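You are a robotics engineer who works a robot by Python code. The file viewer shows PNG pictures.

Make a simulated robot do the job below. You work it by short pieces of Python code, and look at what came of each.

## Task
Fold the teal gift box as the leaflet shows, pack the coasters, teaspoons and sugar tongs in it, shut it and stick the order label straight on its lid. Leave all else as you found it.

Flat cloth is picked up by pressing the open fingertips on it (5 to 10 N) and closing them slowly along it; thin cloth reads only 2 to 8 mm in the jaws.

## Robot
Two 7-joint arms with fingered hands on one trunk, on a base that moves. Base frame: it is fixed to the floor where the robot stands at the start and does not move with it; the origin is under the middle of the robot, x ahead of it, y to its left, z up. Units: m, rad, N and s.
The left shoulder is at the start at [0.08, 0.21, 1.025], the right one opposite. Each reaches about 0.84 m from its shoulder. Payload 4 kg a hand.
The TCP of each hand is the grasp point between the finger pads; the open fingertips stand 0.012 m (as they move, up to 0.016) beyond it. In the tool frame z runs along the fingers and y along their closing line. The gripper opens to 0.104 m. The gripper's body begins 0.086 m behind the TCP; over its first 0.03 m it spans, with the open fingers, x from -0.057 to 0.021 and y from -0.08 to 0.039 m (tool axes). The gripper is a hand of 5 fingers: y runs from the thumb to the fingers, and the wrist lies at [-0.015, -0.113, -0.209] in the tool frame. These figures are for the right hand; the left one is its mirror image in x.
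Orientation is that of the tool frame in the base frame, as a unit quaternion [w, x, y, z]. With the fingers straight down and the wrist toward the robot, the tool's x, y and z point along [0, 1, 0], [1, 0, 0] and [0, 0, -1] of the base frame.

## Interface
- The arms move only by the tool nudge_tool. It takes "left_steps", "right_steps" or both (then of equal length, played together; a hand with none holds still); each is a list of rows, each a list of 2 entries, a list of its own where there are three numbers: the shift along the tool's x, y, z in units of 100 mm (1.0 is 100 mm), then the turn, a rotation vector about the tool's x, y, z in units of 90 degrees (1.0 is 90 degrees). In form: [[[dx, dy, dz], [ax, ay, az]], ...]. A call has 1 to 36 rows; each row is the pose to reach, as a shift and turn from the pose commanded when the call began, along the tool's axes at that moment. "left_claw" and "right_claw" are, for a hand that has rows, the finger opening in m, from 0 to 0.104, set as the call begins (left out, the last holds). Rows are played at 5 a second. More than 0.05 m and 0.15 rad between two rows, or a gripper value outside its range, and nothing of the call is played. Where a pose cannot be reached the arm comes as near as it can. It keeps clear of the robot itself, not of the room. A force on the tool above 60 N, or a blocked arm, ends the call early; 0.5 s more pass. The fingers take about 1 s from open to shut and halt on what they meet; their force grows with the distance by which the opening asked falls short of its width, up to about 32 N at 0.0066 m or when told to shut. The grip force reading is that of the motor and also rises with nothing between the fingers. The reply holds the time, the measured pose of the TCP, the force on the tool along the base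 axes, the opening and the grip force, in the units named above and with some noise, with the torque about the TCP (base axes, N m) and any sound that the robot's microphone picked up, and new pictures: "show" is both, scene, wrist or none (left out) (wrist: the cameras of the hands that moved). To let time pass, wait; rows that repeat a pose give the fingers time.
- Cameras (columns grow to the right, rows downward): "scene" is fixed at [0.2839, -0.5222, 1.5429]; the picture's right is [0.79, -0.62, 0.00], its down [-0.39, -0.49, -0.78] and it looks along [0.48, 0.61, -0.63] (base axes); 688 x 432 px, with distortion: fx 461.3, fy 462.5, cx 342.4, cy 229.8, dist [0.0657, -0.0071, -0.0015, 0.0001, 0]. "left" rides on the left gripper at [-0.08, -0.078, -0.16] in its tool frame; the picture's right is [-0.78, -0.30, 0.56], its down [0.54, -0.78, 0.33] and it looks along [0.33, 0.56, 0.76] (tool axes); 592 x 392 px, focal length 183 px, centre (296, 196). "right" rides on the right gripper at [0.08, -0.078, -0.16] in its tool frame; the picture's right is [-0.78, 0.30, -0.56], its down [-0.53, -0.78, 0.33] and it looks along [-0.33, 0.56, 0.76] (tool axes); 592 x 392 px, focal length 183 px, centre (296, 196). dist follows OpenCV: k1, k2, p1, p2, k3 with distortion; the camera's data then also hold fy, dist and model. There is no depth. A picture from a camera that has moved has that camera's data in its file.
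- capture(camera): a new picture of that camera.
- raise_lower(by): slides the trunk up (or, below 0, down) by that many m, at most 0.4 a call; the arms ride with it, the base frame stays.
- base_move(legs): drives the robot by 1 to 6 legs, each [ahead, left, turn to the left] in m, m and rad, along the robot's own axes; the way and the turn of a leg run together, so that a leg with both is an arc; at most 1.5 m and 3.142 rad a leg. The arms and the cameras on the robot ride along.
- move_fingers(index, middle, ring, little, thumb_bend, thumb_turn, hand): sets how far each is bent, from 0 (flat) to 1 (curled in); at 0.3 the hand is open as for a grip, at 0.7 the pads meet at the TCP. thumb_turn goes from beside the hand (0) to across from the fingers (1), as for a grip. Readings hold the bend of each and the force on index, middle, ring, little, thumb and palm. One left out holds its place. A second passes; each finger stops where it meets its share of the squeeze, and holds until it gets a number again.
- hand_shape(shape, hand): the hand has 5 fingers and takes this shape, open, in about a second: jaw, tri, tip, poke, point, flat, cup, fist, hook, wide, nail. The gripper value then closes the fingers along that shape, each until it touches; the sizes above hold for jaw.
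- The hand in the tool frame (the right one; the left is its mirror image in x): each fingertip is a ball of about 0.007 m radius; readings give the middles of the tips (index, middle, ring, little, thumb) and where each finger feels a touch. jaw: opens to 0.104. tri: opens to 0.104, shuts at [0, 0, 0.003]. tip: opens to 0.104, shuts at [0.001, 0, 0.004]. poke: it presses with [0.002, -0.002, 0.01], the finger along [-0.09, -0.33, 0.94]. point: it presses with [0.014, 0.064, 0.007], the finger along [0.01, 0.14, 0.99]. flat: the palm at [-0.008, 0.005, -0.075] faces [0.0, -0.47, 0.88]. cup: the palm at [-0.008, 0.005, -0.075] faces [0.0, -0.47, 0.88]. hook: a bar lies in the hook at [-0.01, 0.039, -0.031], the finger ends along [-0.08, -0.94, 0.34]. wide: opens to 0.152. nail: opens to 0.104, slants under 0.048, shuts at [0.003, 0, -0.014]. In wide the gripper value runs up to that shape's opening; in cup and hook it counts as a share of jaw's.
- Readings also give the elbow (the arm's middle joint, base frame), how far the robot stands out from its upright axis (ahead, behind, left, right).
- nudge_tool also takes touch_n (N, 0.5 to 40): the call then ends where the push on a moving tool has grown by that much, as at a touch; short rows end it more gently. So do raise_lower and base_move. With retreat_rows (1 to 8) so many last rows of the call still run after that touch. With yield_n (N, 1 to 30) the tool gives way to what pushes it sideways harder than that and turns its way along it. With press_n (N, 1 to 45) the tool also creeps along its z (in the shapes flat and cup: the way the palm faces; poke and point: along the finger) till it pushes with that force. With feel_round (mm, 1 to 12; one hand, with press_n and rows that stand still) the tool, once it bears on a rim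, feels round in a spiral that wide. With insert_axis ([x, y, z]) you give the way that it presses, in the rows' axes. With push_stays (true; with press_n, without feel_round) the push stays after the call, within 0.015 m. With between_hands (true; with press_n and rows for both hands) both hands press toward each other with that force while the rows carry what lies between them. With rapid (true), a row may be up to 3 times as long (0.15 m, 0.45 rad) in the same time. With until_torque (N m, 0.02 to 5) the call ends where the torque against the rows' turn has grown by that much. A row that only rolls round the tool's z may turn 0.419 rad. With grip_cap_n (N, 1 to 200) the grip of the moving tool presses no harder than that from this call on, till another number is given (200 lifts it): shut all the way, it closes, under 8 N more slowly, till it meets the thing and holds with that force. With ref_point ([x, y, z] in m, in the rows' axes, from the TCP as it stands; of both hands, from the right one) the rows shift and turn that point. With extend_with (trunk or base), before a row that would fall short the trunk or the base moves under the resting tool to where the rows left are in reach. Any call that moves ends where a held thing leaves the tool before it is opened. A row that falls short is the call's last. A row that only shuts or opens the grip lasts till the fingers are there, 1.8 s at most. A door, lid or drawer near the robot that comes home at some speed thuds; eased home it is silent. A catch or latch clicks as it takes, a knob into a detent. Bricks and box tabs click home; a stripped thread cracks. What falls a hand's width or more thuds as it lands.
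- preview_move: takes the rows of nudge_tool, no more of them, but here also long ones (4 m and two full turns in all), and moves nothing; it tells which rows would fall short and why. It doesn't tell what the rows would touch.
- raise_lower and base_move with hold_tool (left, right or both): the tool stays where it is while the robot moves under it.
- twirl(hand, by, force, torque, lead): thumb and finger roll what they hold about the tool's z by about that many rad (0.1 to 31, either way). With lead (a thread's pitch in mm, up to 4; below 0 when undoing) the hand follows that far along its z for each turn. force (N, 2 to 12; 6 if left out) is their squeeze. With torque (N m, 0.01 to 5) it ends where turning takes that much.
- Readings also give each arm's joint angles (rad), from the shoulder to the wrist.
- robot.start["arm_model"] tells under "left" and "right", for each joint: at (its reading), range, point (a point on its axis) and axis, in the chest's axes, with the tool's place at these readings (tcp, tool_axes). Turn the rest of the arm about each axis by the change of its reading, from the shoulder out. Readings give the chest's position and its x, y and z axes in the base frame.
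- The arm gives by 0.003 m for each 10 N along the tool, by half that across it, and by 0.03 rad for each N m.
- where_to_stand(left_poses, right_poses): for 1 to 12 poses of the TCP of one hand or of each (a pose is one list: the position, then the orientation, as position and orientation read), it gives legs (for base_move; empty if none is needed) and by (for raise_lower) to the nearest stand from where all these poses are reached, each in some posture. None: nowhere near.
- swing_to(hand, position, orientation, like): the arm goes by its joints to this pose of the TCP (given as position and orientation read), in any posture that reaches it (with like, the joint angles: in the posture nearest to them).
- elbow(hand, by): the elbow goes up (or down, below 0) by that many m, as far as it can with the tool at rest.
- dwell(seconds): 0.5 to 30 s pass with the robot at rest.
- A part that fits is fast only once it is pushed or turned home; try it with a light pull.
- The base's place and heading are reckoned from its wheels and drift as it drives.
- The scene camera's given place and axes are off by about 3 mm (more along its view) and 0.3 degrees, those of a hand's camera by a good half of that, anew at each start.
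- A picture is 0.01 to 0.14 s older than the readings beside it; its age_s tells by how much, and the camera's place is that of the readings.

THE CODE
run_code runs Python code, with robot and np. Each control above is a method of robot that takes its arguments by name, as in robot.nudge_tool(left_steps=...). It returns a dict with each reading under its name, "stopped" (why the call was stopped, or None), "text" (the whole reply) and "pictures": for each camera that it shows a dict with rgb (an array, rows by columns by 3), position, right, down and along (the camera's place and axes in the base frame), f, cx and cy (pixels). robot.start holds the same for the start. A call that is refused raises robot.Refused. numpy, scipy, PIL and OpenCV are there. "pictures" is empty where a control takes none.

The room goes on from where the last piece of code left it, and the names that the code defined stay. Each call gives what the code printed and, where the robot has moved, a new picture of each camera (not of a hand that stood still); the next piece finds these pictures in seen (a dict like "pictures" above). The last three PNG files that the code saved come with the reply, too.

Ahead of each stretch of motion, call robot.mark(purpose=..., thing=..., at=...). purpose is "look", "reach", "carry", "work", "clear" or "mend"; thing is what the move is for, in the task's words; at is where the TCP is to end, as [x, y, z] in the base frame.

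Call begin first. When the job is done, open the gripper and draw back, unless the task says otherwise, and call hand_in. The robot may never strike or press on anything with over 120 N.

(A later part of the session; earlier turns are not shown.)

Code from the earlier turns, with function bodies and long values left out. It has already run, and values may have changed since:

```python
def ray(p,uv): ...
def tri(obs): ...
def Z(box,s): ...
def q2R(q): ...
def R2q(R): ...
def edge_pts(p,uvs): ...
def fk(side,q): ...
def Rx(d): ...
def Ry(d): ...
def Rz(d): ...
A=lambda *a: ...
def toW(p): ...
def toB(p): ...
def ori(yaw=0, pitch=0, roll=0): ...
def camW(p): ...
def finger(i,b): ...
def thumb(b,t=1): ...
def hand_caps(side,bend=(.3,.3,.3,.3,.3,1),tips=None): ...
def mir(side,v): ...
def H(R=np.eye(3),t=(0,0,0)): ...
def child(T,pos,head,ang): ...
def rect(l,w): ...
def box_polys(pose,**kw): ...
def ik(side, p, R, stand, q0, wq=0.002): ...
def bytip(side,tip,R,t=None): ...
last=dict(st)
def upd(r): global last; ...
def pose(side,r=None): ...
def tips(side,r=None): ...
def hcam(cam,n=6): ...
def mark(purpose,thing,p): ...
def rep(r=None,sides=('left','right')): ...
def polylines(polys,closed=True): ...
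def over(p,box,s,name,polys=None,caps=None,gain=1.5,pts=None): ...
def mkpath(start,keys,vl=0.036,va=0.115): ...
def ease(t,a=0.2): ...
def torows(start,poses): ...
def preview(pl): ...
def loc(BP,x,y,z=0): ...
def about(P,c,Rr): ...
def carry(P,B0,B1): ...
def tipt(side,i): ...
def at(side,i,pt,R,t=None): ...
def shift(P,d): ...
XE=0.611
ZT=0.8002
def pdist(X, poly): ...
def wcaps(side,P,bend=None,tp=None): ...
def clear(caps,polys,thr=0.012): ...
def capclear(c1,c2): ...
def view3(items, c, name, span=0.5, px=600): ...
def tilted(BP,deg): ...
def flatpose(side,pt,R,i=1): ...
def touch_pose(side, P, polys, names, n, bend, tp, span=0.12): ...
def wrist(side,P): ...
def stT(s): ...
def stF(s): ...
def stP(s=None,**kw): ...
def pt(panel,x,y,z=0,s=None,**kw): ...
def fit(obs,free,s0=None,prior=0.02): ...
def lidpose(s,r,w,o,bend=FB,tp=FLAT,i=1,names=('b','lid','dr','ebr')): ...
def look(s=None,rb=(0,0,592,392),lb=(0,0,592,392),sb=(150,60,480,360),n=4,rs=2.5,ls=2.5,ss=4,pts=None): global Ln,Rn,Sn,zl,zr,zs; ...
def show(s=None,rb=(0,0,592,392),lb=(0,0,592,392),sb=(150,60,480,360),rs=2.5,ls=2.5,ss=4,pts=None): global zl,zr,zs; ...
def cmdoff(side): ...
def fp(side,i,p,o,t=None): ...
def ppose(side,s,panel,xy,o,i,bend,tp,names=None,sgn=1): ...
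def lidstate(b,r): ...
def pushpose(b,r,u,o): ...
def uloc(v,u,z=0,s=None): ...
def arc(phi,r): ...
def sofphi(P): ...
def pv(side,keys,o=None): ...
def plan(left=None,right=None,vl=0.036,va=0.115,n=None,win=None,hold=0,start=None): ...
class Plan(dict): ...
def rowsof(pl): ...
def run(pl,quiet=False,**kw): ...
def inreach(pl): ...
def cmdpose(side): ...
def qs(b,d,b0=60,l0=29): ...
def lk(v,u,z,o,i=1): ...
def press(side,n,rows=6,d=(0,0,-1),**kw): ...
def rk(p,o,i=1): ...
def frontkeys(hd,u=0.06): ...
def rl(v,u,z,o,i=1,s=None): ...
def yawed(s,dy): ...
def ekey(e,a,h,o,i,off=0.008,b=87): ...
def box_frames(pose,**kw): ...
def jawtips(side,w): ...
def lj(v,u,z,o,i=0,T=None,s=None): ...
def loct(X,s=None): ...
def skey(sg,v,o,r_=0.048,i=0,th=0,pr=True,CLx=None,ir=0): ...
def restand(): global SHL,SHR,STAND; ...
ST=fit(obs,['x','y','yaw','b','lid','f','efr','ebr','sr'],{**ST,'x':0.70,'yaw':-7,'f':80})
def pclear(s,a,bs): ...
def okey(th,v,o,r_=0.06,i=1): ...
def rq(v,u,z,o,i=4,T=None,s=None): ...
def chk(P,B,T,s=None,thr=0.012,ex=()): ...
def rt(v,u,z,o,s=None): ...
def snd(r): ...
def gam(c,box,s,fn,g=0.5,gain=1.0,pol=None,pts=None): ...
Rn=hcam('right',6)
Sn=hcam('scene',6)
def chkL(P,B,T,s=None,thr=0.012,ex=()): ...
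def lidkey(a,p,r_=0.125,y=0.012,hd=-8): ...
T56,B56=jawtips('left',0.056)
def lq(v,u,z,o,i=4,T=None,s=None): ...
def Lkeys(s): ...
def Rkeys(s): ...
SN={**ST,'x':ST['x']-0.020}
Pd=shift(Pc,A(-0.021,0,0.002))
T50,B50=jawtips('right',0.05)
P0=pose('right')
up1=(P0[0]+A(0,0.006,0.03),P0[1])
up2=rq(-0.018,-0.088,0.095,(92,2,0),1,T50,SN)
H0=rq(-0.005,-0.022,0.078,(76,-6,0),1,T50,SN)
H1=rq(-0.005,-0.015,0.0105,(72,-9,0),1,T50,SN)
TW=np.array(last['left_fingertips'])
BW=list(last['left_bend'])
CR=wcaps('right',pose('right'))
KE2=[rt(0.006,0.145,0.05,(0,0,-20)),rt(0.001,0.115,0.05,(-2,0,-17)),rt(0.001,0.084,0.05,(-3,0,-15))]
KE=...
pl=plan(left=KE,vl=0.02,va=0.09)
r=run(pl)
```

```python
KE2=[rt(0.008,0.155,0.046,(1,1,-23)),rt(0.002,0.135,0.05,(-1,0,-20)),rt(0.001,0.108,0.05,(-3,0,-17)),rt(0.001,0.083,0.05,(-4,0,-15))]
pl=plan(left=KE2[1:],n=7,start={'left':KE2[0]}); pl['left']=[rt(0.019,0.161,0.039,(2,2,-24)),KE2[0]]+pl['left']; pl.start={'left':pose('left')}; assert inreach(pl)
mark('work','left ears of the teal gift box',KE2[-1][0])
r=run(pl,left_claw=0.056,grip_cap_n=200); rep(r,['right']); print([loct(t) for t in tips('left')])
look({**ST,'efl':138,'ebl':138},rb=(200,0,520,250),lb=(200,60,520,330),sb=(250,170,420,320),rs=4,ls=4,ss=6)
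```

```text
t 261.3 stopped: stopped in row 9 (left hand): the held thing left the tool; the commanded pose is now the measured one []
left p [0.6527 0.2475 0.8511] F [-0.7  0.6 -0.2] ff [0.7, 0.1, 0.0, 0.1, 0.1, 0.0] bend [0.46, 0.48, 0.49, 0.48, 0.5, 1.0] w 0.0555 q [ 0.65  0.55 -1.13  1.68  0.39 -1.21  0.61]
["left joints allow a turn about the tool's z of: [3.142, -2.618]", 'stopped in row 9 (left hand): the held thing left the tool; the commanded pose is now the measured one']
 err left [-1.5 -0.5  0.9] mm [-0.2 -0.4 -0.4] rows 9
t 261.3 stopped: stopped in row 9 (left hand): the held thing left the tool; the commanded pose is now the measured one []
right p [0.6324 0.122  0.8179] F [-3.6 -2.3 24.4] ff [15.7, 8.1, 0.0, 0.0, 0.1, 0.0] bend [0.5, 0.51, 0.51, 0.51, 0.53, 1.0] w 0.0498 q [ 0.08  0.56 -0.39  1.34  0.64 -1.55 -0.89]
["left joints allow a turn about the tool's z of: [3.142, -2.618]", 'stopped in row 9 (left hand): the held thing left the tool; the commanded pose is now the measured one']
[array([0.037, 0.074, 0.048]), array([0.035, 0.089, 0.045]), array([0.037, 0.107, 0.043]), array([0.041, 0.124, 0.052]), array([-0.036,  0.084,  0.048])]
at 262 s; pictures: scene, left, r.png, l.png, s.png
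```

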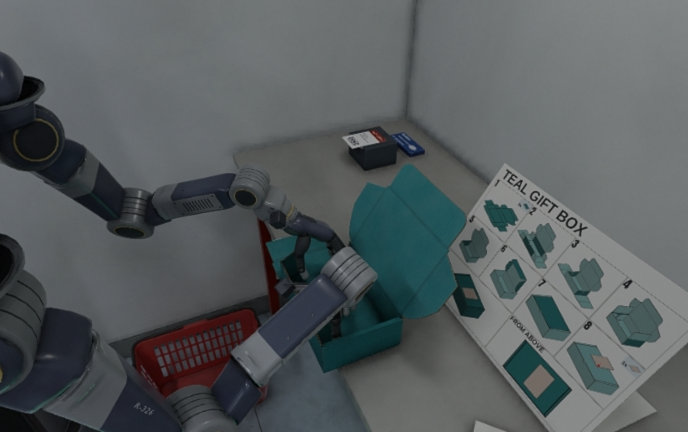

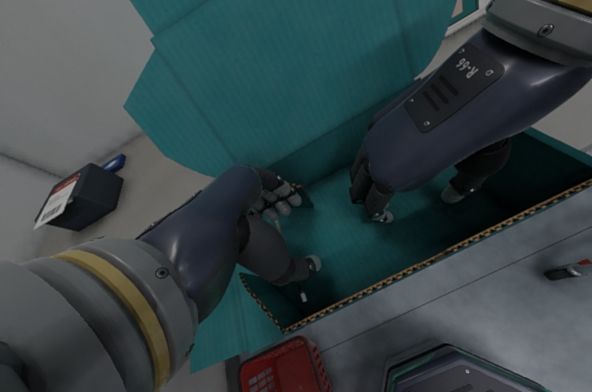

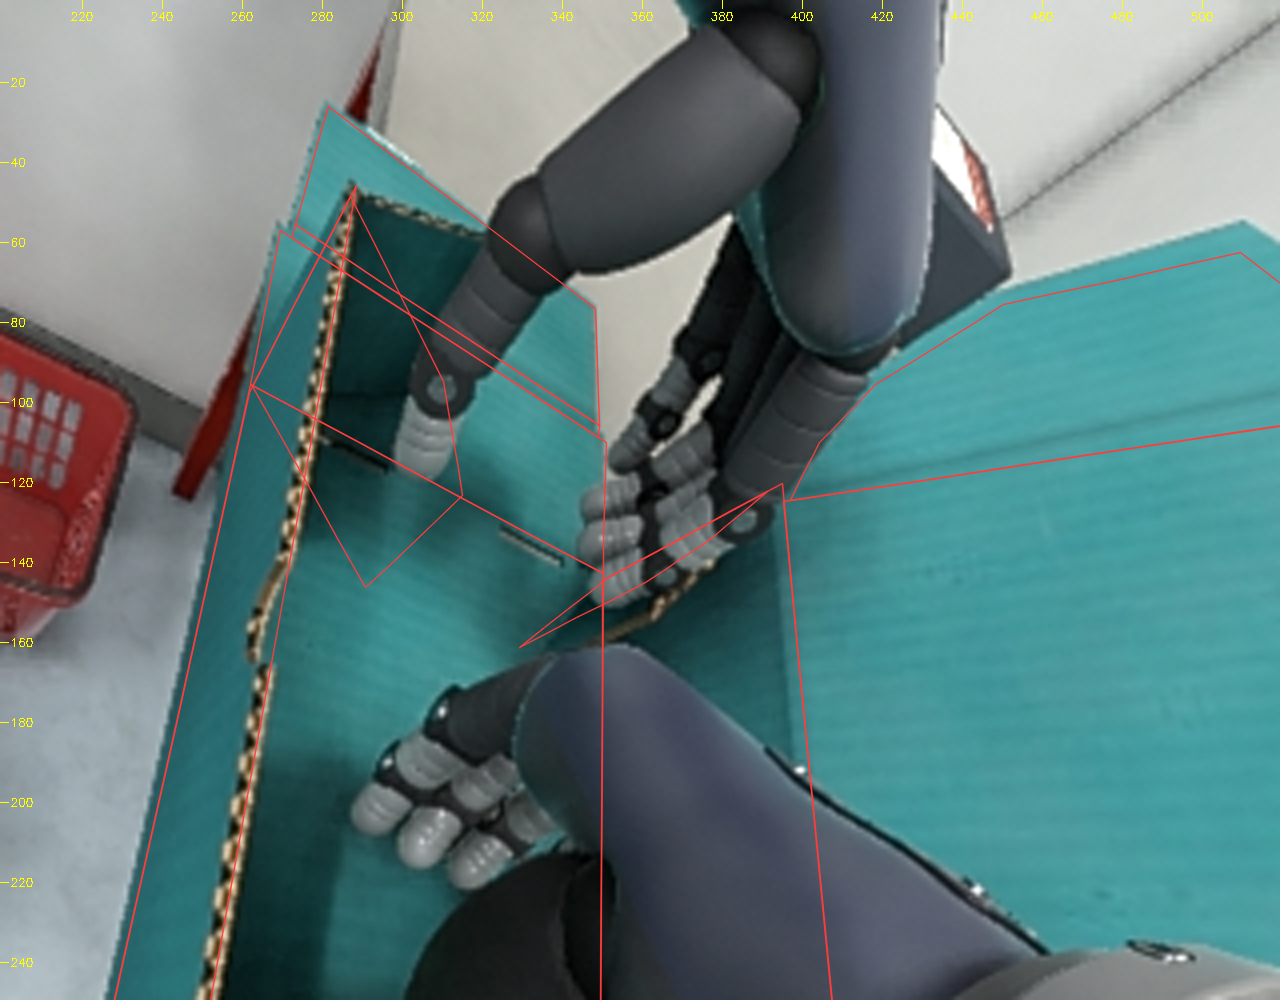

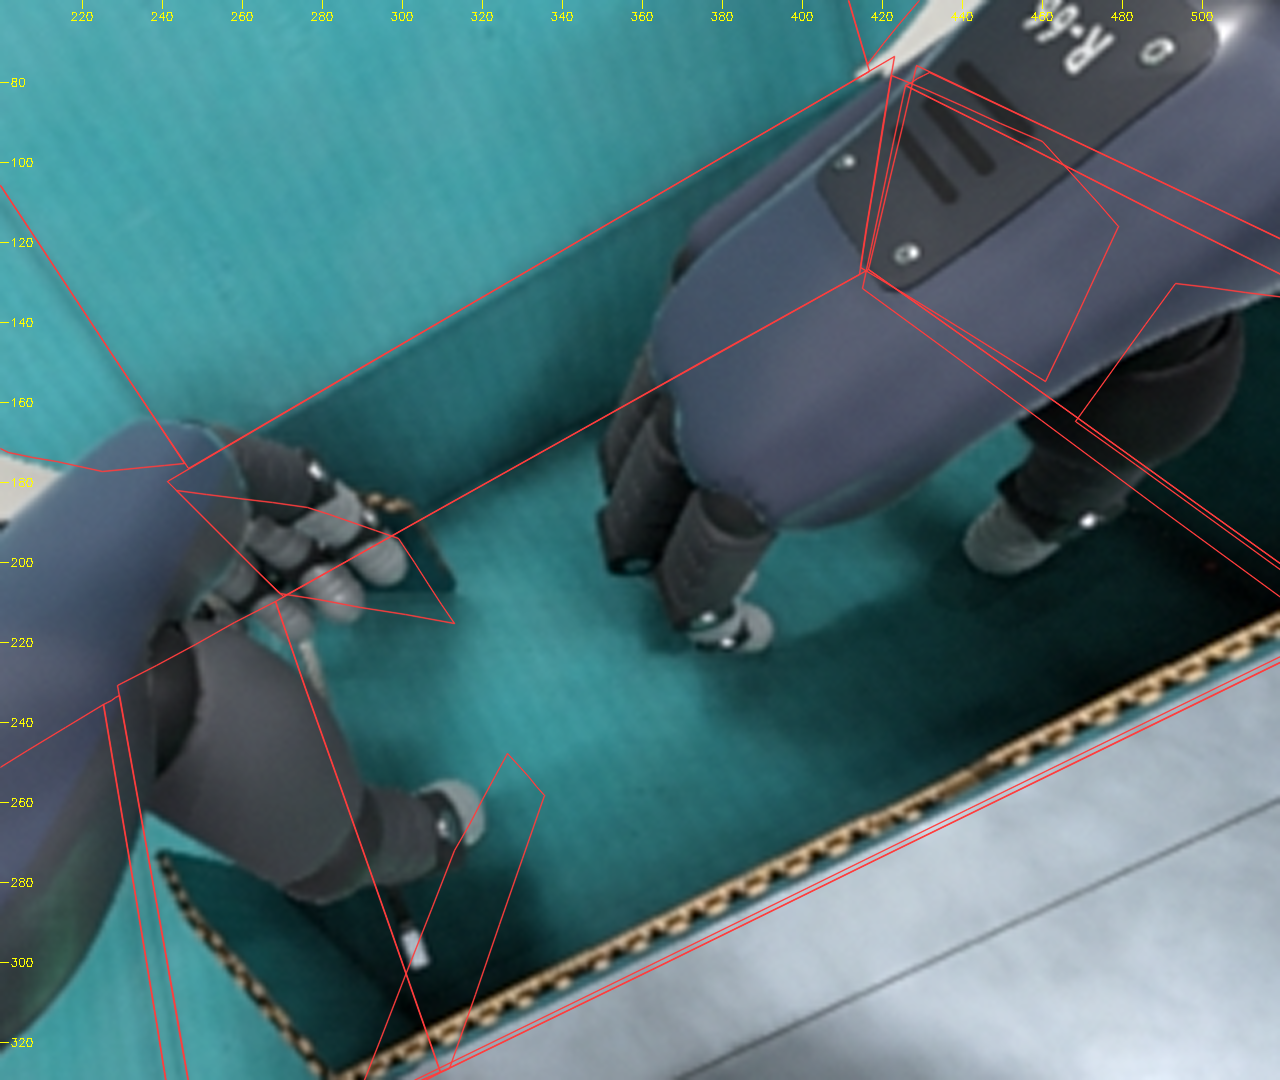

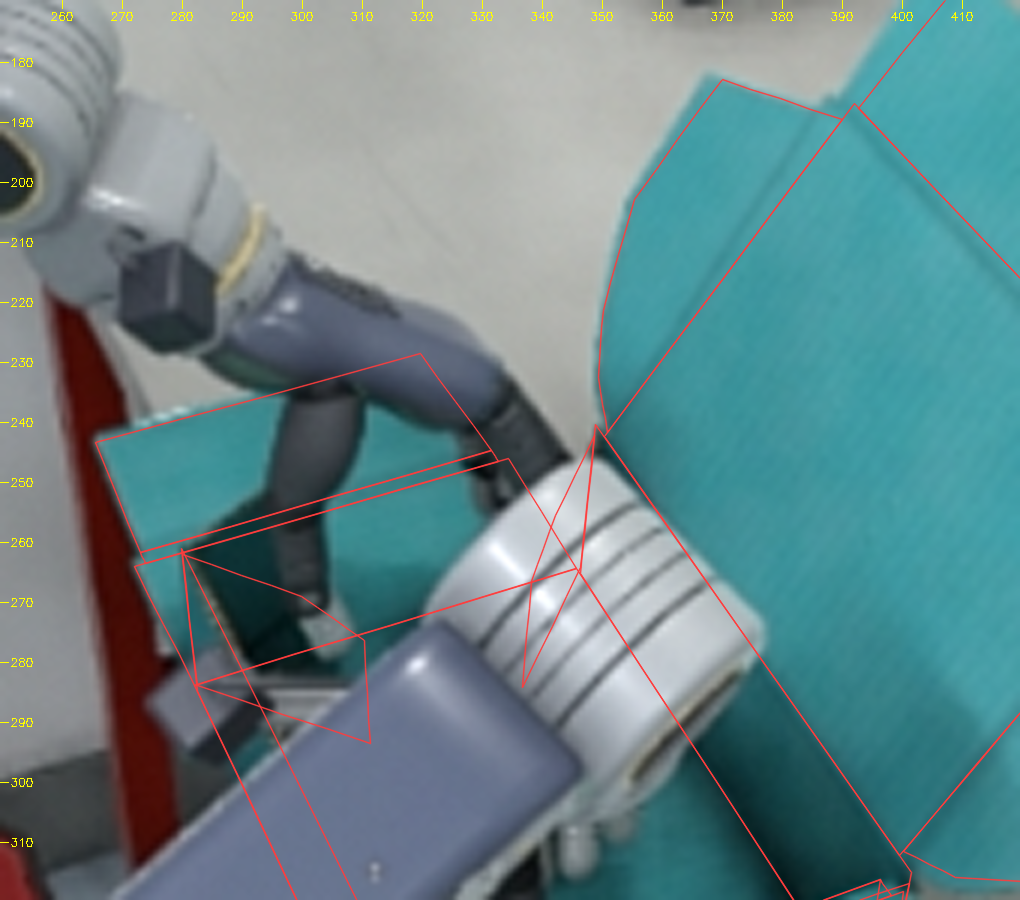

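```python
P0=pose('left')
KX=[shift(P0,A(0,0.008,0.042)),rt(-0.02,0.16,0.115,(-8,12,-10)),rt(-0.115,0.25,0.06,(-16,38,-3))]
pl=plan(left=KX); assert inreach(pl); mark('clear','left ears of the teal gift box',KX[-1][0]); r=run(pl,left_claw=0.062)
if r['stopped'] is None:
    mark('reach','left side wall of the teal gift box',KX[-1][0])
    r=upd(robot.move_fingers(index=.3,middle=.3,ring=.3,little=.3,thumb_bend=.7,hand='left')); rep(r,['left','right']); print(last['left_fingertips'])
look({**ST,'efl':60,'ebl':78},rb=(200,0,520,250),lb=(200,0,592,330),sb=(250,170,420,320),rs=4,ls=3,ss=6)
```

```text
t 264.4 stopped: None []
left p [0.5373 0.4132 0.8602] F [-0.1 -0.1  0.3] ff [0.0, 0.0, 0.1, 0.0, 0.0, 0.1] bend [0.46, 0.46, 0.46, 0.46, 0.46, 0.99] w 0.0621 q [ 1.49 -0.49 -0.48  1.99  1.09 -1.35 -1.48]
["left joints allow a turn about the tool's z of: [4.887, -1.222]"]
 err left [-0.3 -1.4 -0. ] mm [-0.  -0.1  0.2] rows 10
t 265.7 stopped: None []
left p [0.5374 0.4134 0.8604] F [ 0.6 -0.3 -0.8] ff [0.1, 0.0, 0.0, 0.0, 0.0, 0.1] bend [0.33, 0.3, 0.3, 0.3, 0.72, 1.0] w 0.0493 q [ 1.49 -0.49 -0.48  1.99  1.09 -1.34 -1.48]
right p [0.632  0.1237 0.8176] F [-0.7  0.4 23.5] ff [19.2, 5.1, 0.0, 0.0, 0.1, 0.0] bend [0.51, 0.51, 0.51, 0.51, 0.53, 1.0] w 0.0499 q [ 0.08  0.56 -0.39  1.34  0.64 -1.55 -0.89]
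[[-0.0052, 0.0558, 0.0031], [0.0111, 0.0592, 0.0025], [0.0274, 0.0603, -0.0002], [0.0424, 0.0572, -0.0188], [-0.003, -0.0094, 0.0027]]
at 266 s; pictures: scene, left, r.png, l.png, s.png
```

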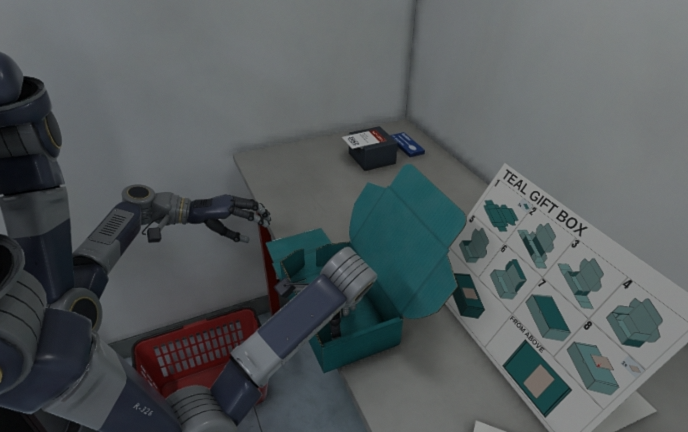

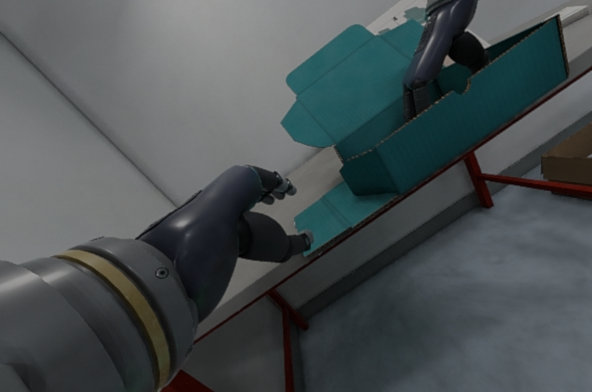

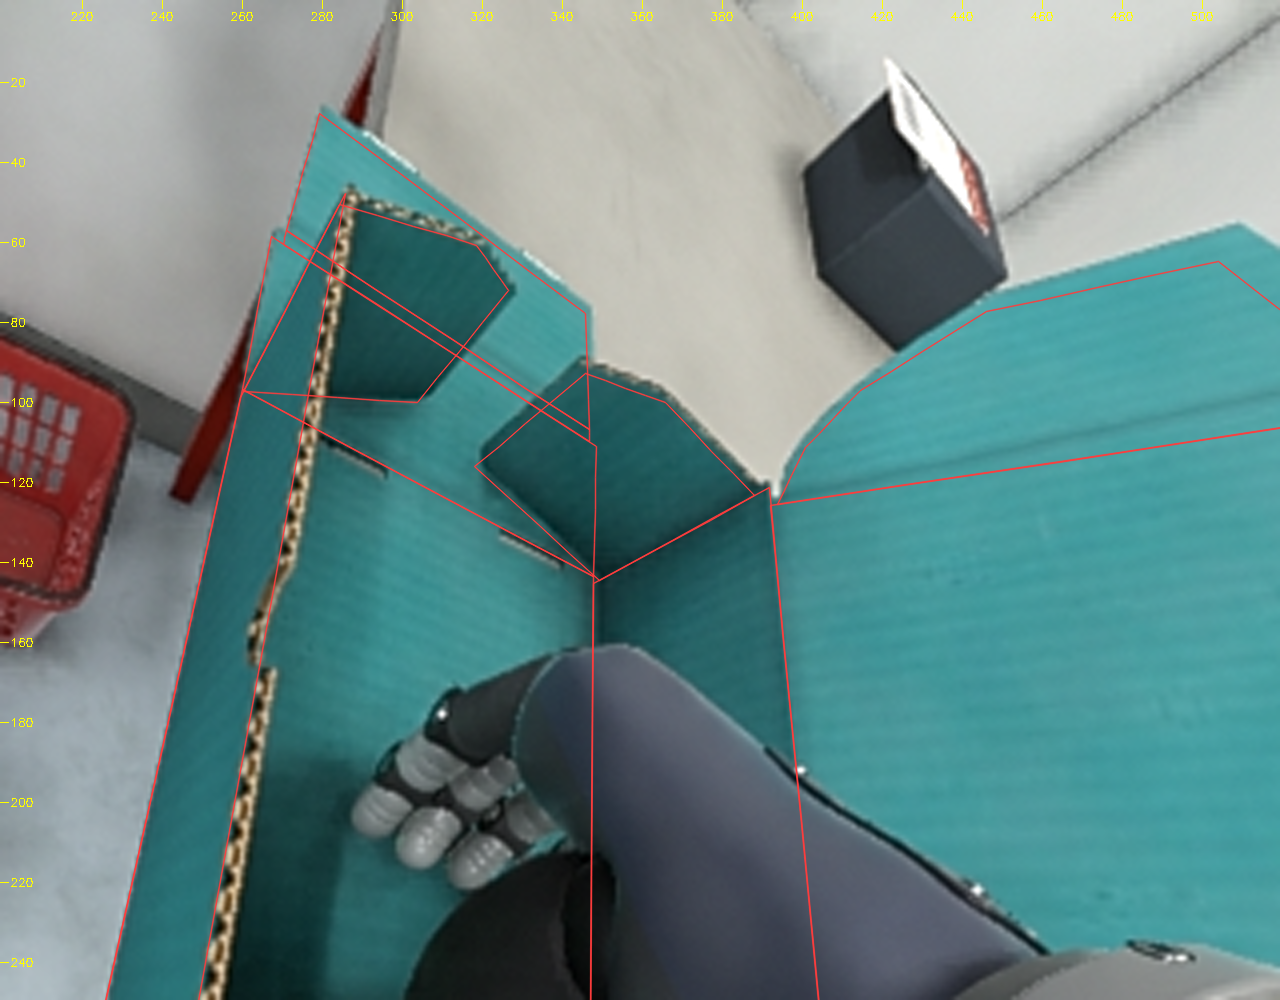

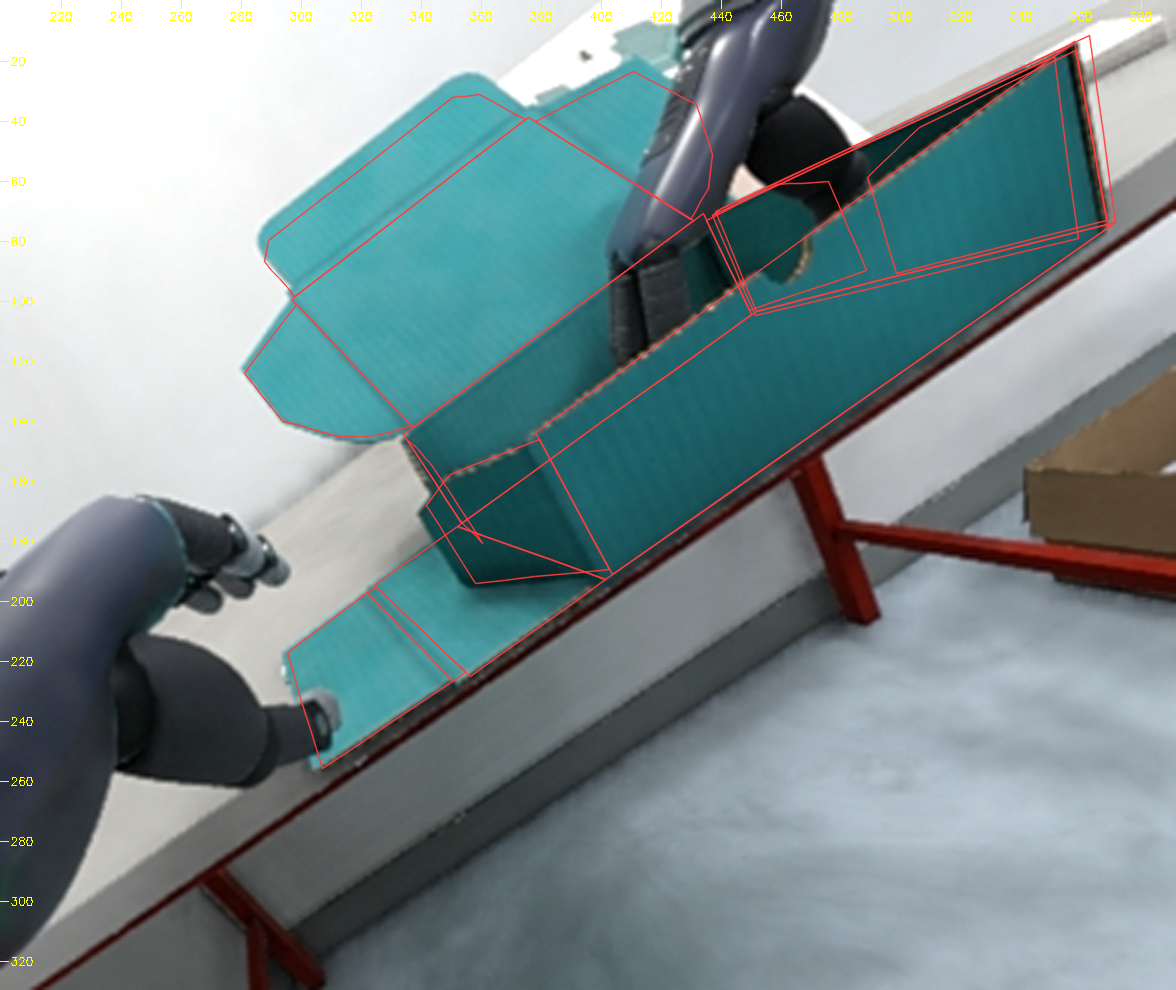

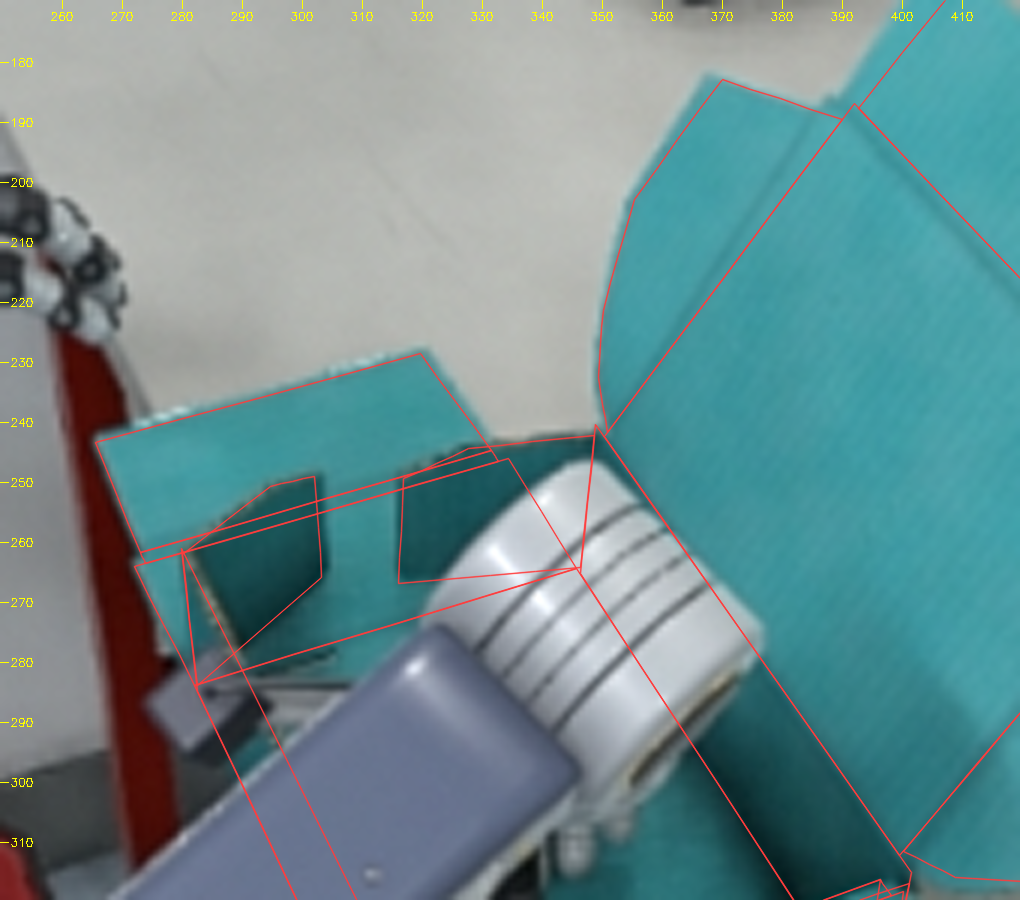

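```python
ST.update(efl=62,ebl=77,b=86,lid=-33,x=0.654,y=0.1655)
TqL=np.array(last['left_fingertips']); BqL=list(last['left_bend']); T50=np.array(last['right_fingertips']); B50=list(last['right_bend'])
oR=(84,-9,2)
KH=[rq(-0.005,-0.005,0.06,(74,-8,1),1,T50),rq(-0.005,0.08,0.093,(80,-5,2),1,T50),rq(-0.005,0.165,0.088,oR,1,T50),rq(-0.005,0.172,0.05,oR,1,T50),rq(-0.005,0.170,0.0115,oR,1,T50)]
HS=rq(-0.005,0.099,0.0115,oR,1,T50)
cR=cmdpose('right'); pl=plan(right=KH,start={'right':cR})
for P in pl['right']: print(loct(P[0]+P[1]@T50[1]),chk(P,B50,T50,ST,0.006))
print([loct(HS[0]+HS[1]@t) for t in T50]); CRS=wcaps('right',HS,B50,T50)
for th in (60,65,70,75): print(th,chk(HS,B50,T50,{**ST,'ol':th,'efl':112,'ebl':115},0.008,ex=('floor',)))
def fkey(th,o,r_=0.045,v=-0.056,i=0,sl=0,il=0,pr=True,CRx=None):
    s={**ST,'ol':th,'sl':sl,'il':il}; P,who,xy=ppose('left',s,'il',(r_,-v),o,i,BqL,TqL,sgn=1)
    if pr: print(th,sl+il,who,xy,loct(P[0]+P[1]@TqL[0]),loct(P[0]+P[1]@TqL[4]),np.round(wrist('left',P),2),chkL(P,BqL,TqL,{**s,'efl':100,'ebl':100},0.008),capclear(wcaps('left',P,BqL,TqL),CRx or CRS))
    return P
KF=[fkey(0,(-18,60,0),0.035,-0.062),fkey(15,(-26,61,0),0.037,-0.060),fkey(30,(-40,62,0),0.04,-0.057),fkey(45,(-56,61,0),0.043,-0.052),fkey(60,(-72,58,0),0.045,-0.046)]
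```

```text
[-0.005 -0.017  0.006] {'f1/floor': -2, 'f0/floor': -1, 'f1/table': -1, 'f0/table': 0, 'f2/floor': 1, 'f2/table': 2}
[-0.005 -0.014  0.034] {}
[-0.005 -0.004  0.062] {}
[-0.005  0.025  0.08 ] {}
[-0.005  0.066  0.092] {}
[-0.005  0.105  0.092] {}
[-0.005  0.147  0.09 ] {}
[-0.005  0.168  0.084] {}
[-0.005  0.172  0.044] {}
[-0.005  0.171  0.02 ] {}
[-0.005  0.17   0.011] {'f1/ol': 3, 'f0/ol': 4, 'f1/table': 4, 'f0/table': 5}
[array([-0.021,  0.102,  0.012]), array([-0.005,  0.099,  0.011]), array([0.012, 0.099, 0.014]), array([0.028, 0.1  , 0.026]), array([-0.022,  0.038,  0.023])]
60 {'f3/ebl': -5, 'f0/efl': -1, 'f1/efl': 3, 'f2/ebl': 4, 'f1/table': 4, 'f0/table': 5, 'f2/table': 7}
65 {'f3/ebl': -5, 'f0/efl': -1, 'f1/efl': 3, 'f2/ebl': 4, 'f1/table': 4, 'f0/table': 5, 'f2/table': 7}
70 {'f3/ebl': -5, 'f0/efl': -1, 'f1/efl': 3, 'f2/ebl': 4, 'f1/table': 4, 'f0/table': 5, 'f2/table': 7}
75 {'f3/ebl': -5, 'f0/efl': -1, 'f1/efl': 3, 'f2/ebl': 4, 'f1/table': 4, 'f0/table': 5, 'f2/table': 7}
0 0 f2/il [0.073 0.073] [-0.062  0.235 -0.015] [-0.093  0.247 -0.072] [0.34 0.5  0.74] {'f2/il': 0, 'f1/il': 1, 'f2/tedge': 3, 'f0/il': 6, 'f1/tedge': 7, 'f2/table': 7} (np.float64(0.128), 'f0/f0')
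15 0 f1/il [0.063 0.073] [-0.06   0.235  0.022] [-0.088  0.251 -0.035] [0.36 0.54 0.78] {'f1/il': 0, 'f0/il': 0, 'f2/il': 4} (np.float64(0.121), 'f0/f0')
30 0 f0/il [0.04  0.057] [-0.057  0.228  0.054] [-0.079  0.249 -0.003] [0.4  0.58 0.8 ] {'f0/il': 0, 'f1/il': 3} (np.float64(0.109), 'f0/palm')
45 0 f0/il [0.043 0.052] [-0.052  0.213  0.082] [-0.068  0.24   0.025] [0.47 0.61 0.84] {'f0/il': 0, 'f1/il': 4} (np.float64(0.088), 'f0/palm')
60 0 f0/il [0.045 0.046] [-0.046  0.19   0.104] [-0.055  0.223  0.049] [0.54 0.62 0.87] {'f0/il': 0, 'f1/il': 2, 'f2/il': 6} (np.float64(0.065), 'f0/palm')
at 266 s; pictures: scene
```

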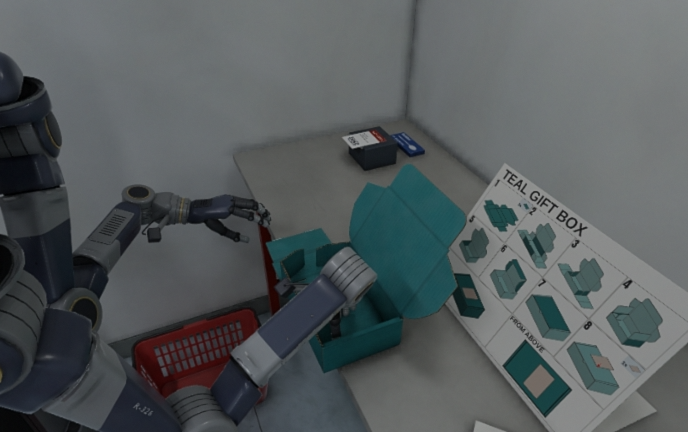

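```python
LW=[lq(-0.098,0.237,0.03,(-14,52,0),0),lq(-0.098,0.236,-0.022,(-13,60,0),0)]
pl=plan(left=LW,right=KH,start={'right':cR},vl=0.03); assert inreach(pl)
for P in pl['left']:
    c=chkL(P,BqL,TqL,ST,0.01)
    if c: print(loct(P[0]+P[1]@TqL[0]),c)
mark('reach','left ears of the teal gift box',KH[-1][0]); r=run(pl); print([loct(t) for t in tips('right')])
if r['stopped'] is None:
    HS=rq(-0.005,0.103,0.0115,oR,1,T50)
    pl=plan(right=[HS],n=7,start={'right':KH[-1]}); pl['right']=[KH[-1]]*3+pl['right']
    mark('work','left ears of the teal gift box',HS[0])
    r=run(pl,press_n=20,push_stays=True,insert_axis=[float(x) for x in KH[-1][1].T@A(0,0,-1)]); print([loct(t) for t in tips('right')])
look({**ST,'efl':108,'ebl':115},rb=(150,0,520,330),lb=(200,0,592,330),sb=(250,170,420,380),rs=3.5,ls=3,ss=5)
```

```text
t 269.8 stopped: None []
left p [0.528  0.4149 0.7299] F [-0.6 -0.1 -0.5] ff [0.0, 0.0, 0.0, 0.1, 0.0, 0.0] bend [0.32, 0.3, 0.3, 0.3, 0.72, 1.0] w 0.0483 q [ 1.56 -0.35 -0.33  1.17  1.65 -1.51 -2.32]
right p [0.6359 0.3058 0.8214] F [0.7 0.4 0.8] ff [0.1, 0.0, 0.1, 0.0, 0.1, 0.1] bend [0.51, 0.51, 0.51, 0.51, 0.53, 1.0] w 0.0499 q [-0.35  0.88 -0.44  0.86  0.7  -1.35 -0.79]
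["left joints allow a turn about the tool's z of: [1.222, -2.094]", "right joints allow a turn about the tool's z of: [2.269, -0.524]"]
 err left [ 1.5  2.  -1.5] mm [ 0.   0.  -0.2] rows 14
 err right [ 1.2 -0.3  0.4] mm [ 0.2 -0.8 -0.5] rows 14
[array([-0.02 ,  0.172,  0.013]), array([-0.003,  0.17 ,  0.012]), array([0.014, 0.169, 0.015]), array([0.029, 0.171, 0.027]), array([-0.021,  0.108,  0.023])]
t 272.3 stopped: None []
right p [0.6381 0.2445 0.8153] F [-0.   4.4 17.2] ff [0.9, 16.2, 0.1, 0.1, 0.0, 0.1] bend [0.6, 0.52, 0.51, 0.51, 0.53, 1.0] w 0.0463 q [-0.2   0.76 -0.42  1.04  0.7  -1.42 -0.89]
["right joints allow a turn about the tool's z of: [2.793, -0.873]"]
 err right [ 3.1  5.4 -5.7] mm [ 2.  -1.5 -0.2] rows 10
[array([-0.019,  0.1  ,  0.01 ]), array([-0.001,  0.108,  0.009]), array([0.015, 0.108, 0.011]), array([0.031, 0.109, 0.023]), array([-0.019,  0.047,  0.016])]
at 272 s; pictures: scene, right, left, r.png, l.png, s.png
```

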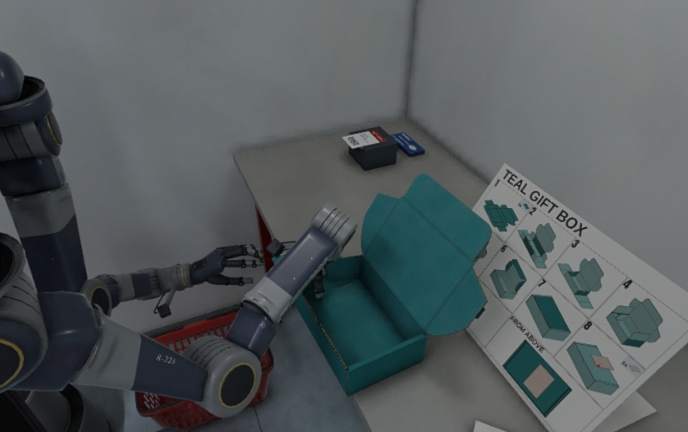

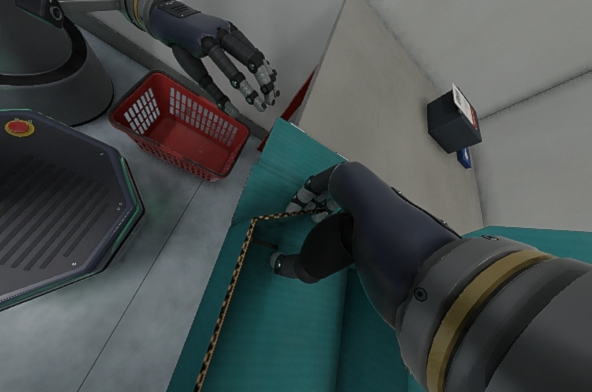

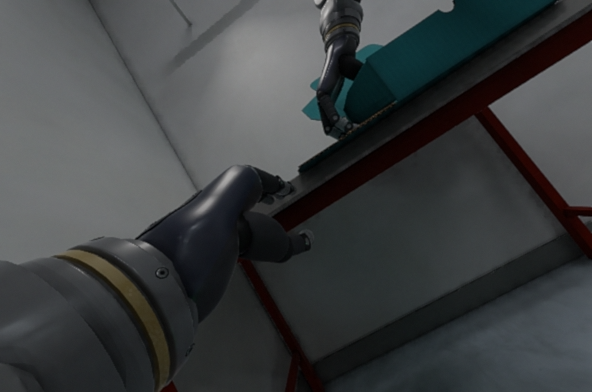

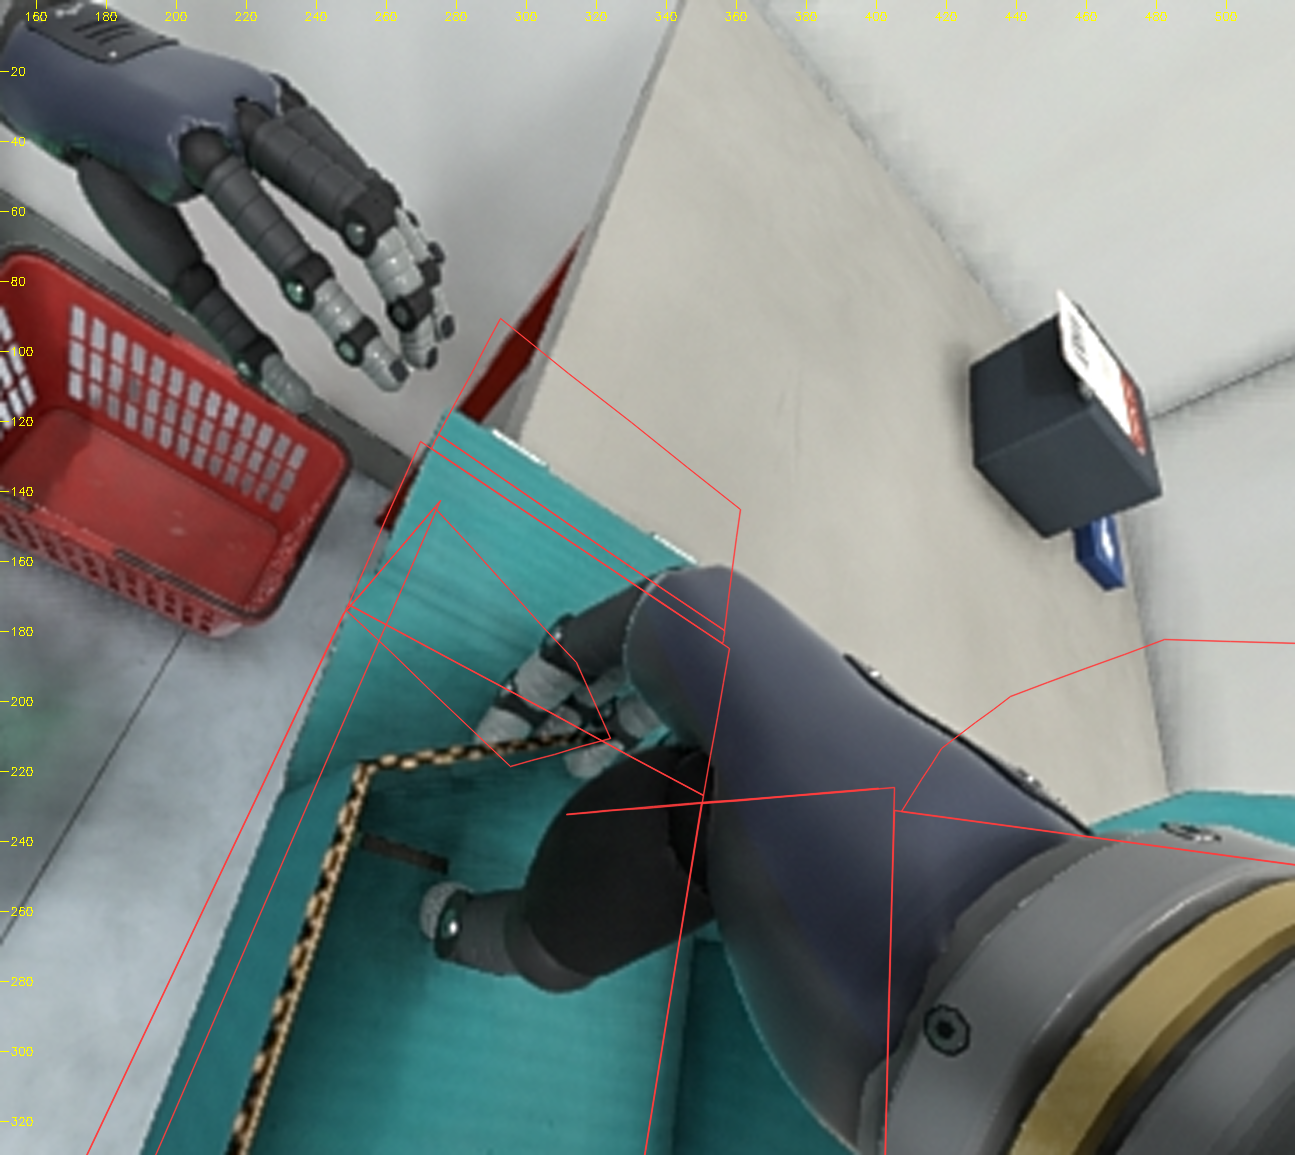

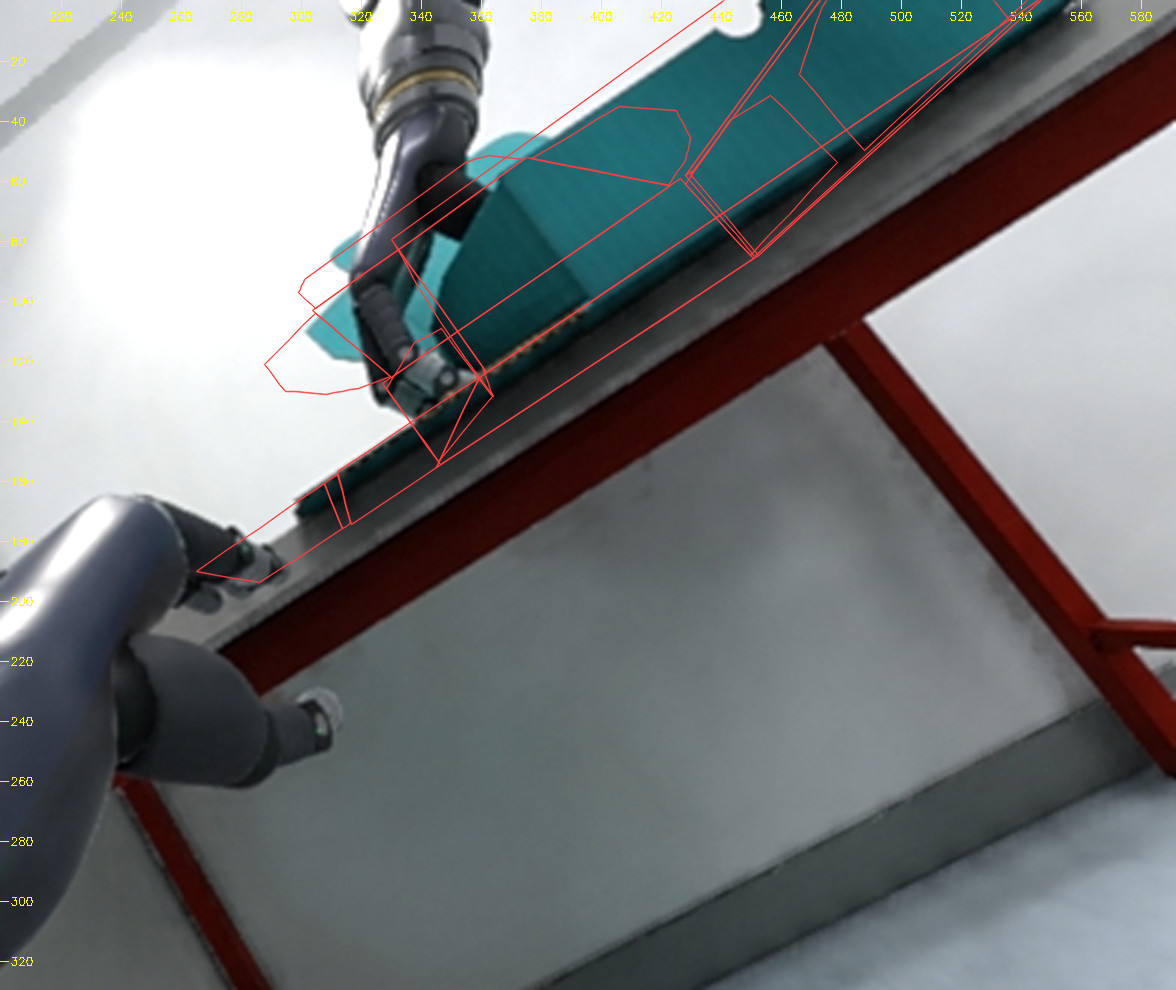

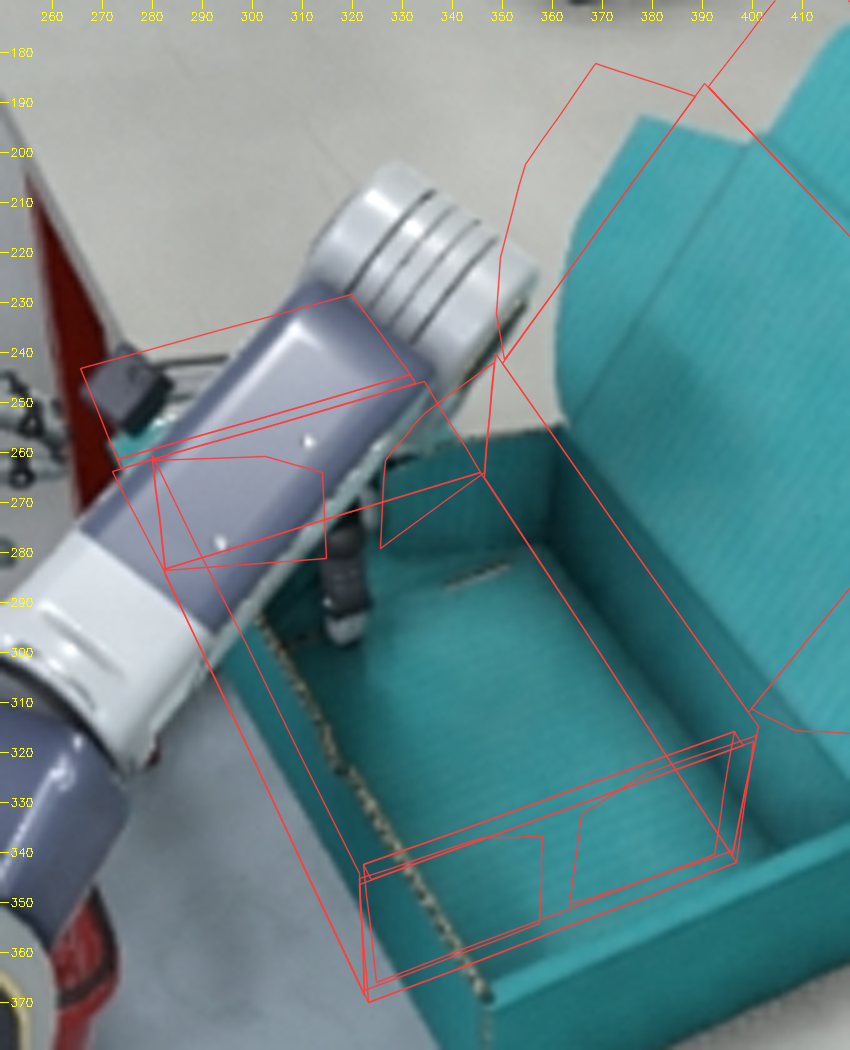

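```python
obs=[(Rn,'il',(.071,.072),(277,116.3)),(Rn,'f',(.072,-.1185),(253,218.5)),(Rn,'floor',(-.025,.1155),(277,247)),(Rn,'floor',(-.078,.122),(229,228)),
(Sn,'dl',(.065,-.125),(377.7,192.5)),(Sn,'floor',(.041,.1155),(345.5,284.7)),(Sn,'b',(.074,.1185),(362.5,254.7)),(Sn,'f',(.072,.1185),(347,369.5))]
s2=fit(obs,['x','y','yaw','lid','b'],{**ST,'y':0.11}); ST.update(s2); print([loct(t) for t in tips('right')],loct(tips('left')[0]),np.round(loct(A(XE,0.36,ZT)),3))
oL=(-8,58,0)
LP=[lq(-0.094,0.236,0.02,oL,0),lq(-0.06,0.232,0.026,oL,0),lq(-0.036,0.230,0.018,oL,0),lq(-0.036,0.230,0.006,oL,0)]
pl=plan(left=LP,vl=0.025); print(inreach(pl))
for P in pl['left']: print(loct(P[0]+P[1]@TqL[0]),chkL(P,BqL,TqL,ST,0.012),capclear(wcaps('left',P,BqL,TqL),wcaps('right',pose('right'))))
show(ST,rb=(150,0,520,330),lb=(200,0,592,330),sb=(250,170,480,420),rs=3.5,ls=3,ss=4)
```

```text
{'x': 0.6674, 'y': 0.1101, 'yaw': 3.8, 'lid': -28.3, 'b': 84.0}
res [1.5 1.3 1.3 2.1 0.9 1.5 2.  2.6]
[array([-0.022,  0.157,  0.01 ]), array([-0.004,  0.164,  0.009]), array([0.012, 0.164, 0.011]), array([0.028, 0.163, 0.023]), array([-0.025,  0.104,  0.016])] [-0.094  0.297 -0.023] [-0.04   0.253  0.   ]
True
[-0.094  0.289 -0.016] {} (np.float64(0.137), 'f0/f0')
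[-0.095  0.265 -0.002] {} (np.float64(0.115), 'f0/f0')
[-0.095  0.245  0.011] {} (np.float64(0.096), 'f0/f0')
[-0.094  0.236  0.019] {} (np.float64(0.088), 'f0/f0')
[-0.078  0.234  0.025] {} (np.float64(0.074), 'f0/f0')
[-0.05   0.231  0.025] {} (np.float64(0.057), 'f0/f0')
[-0.036  0.23   0.014] {'f0/il': 6, 'f0/table': 7, 'f0/tedge': 8, 'f1/il': 10, 'f1/table': 11} (np.float64(0.056), 'f0/f0')
[-0.036  0.23   0.006] {'f0/il': -2, 'f0/table': -1, 'f0/tedge': 0, 'f1/il': 1, 'f1/table': 2, 'f2/il': 4, 'f1/tedge': 4, 'f2/table': 5, 'f2/tedge': 6} (np.float64(0.058), 'f0/f0')
at 272 s; pictures: scene, r.png, l.png, s.png
```

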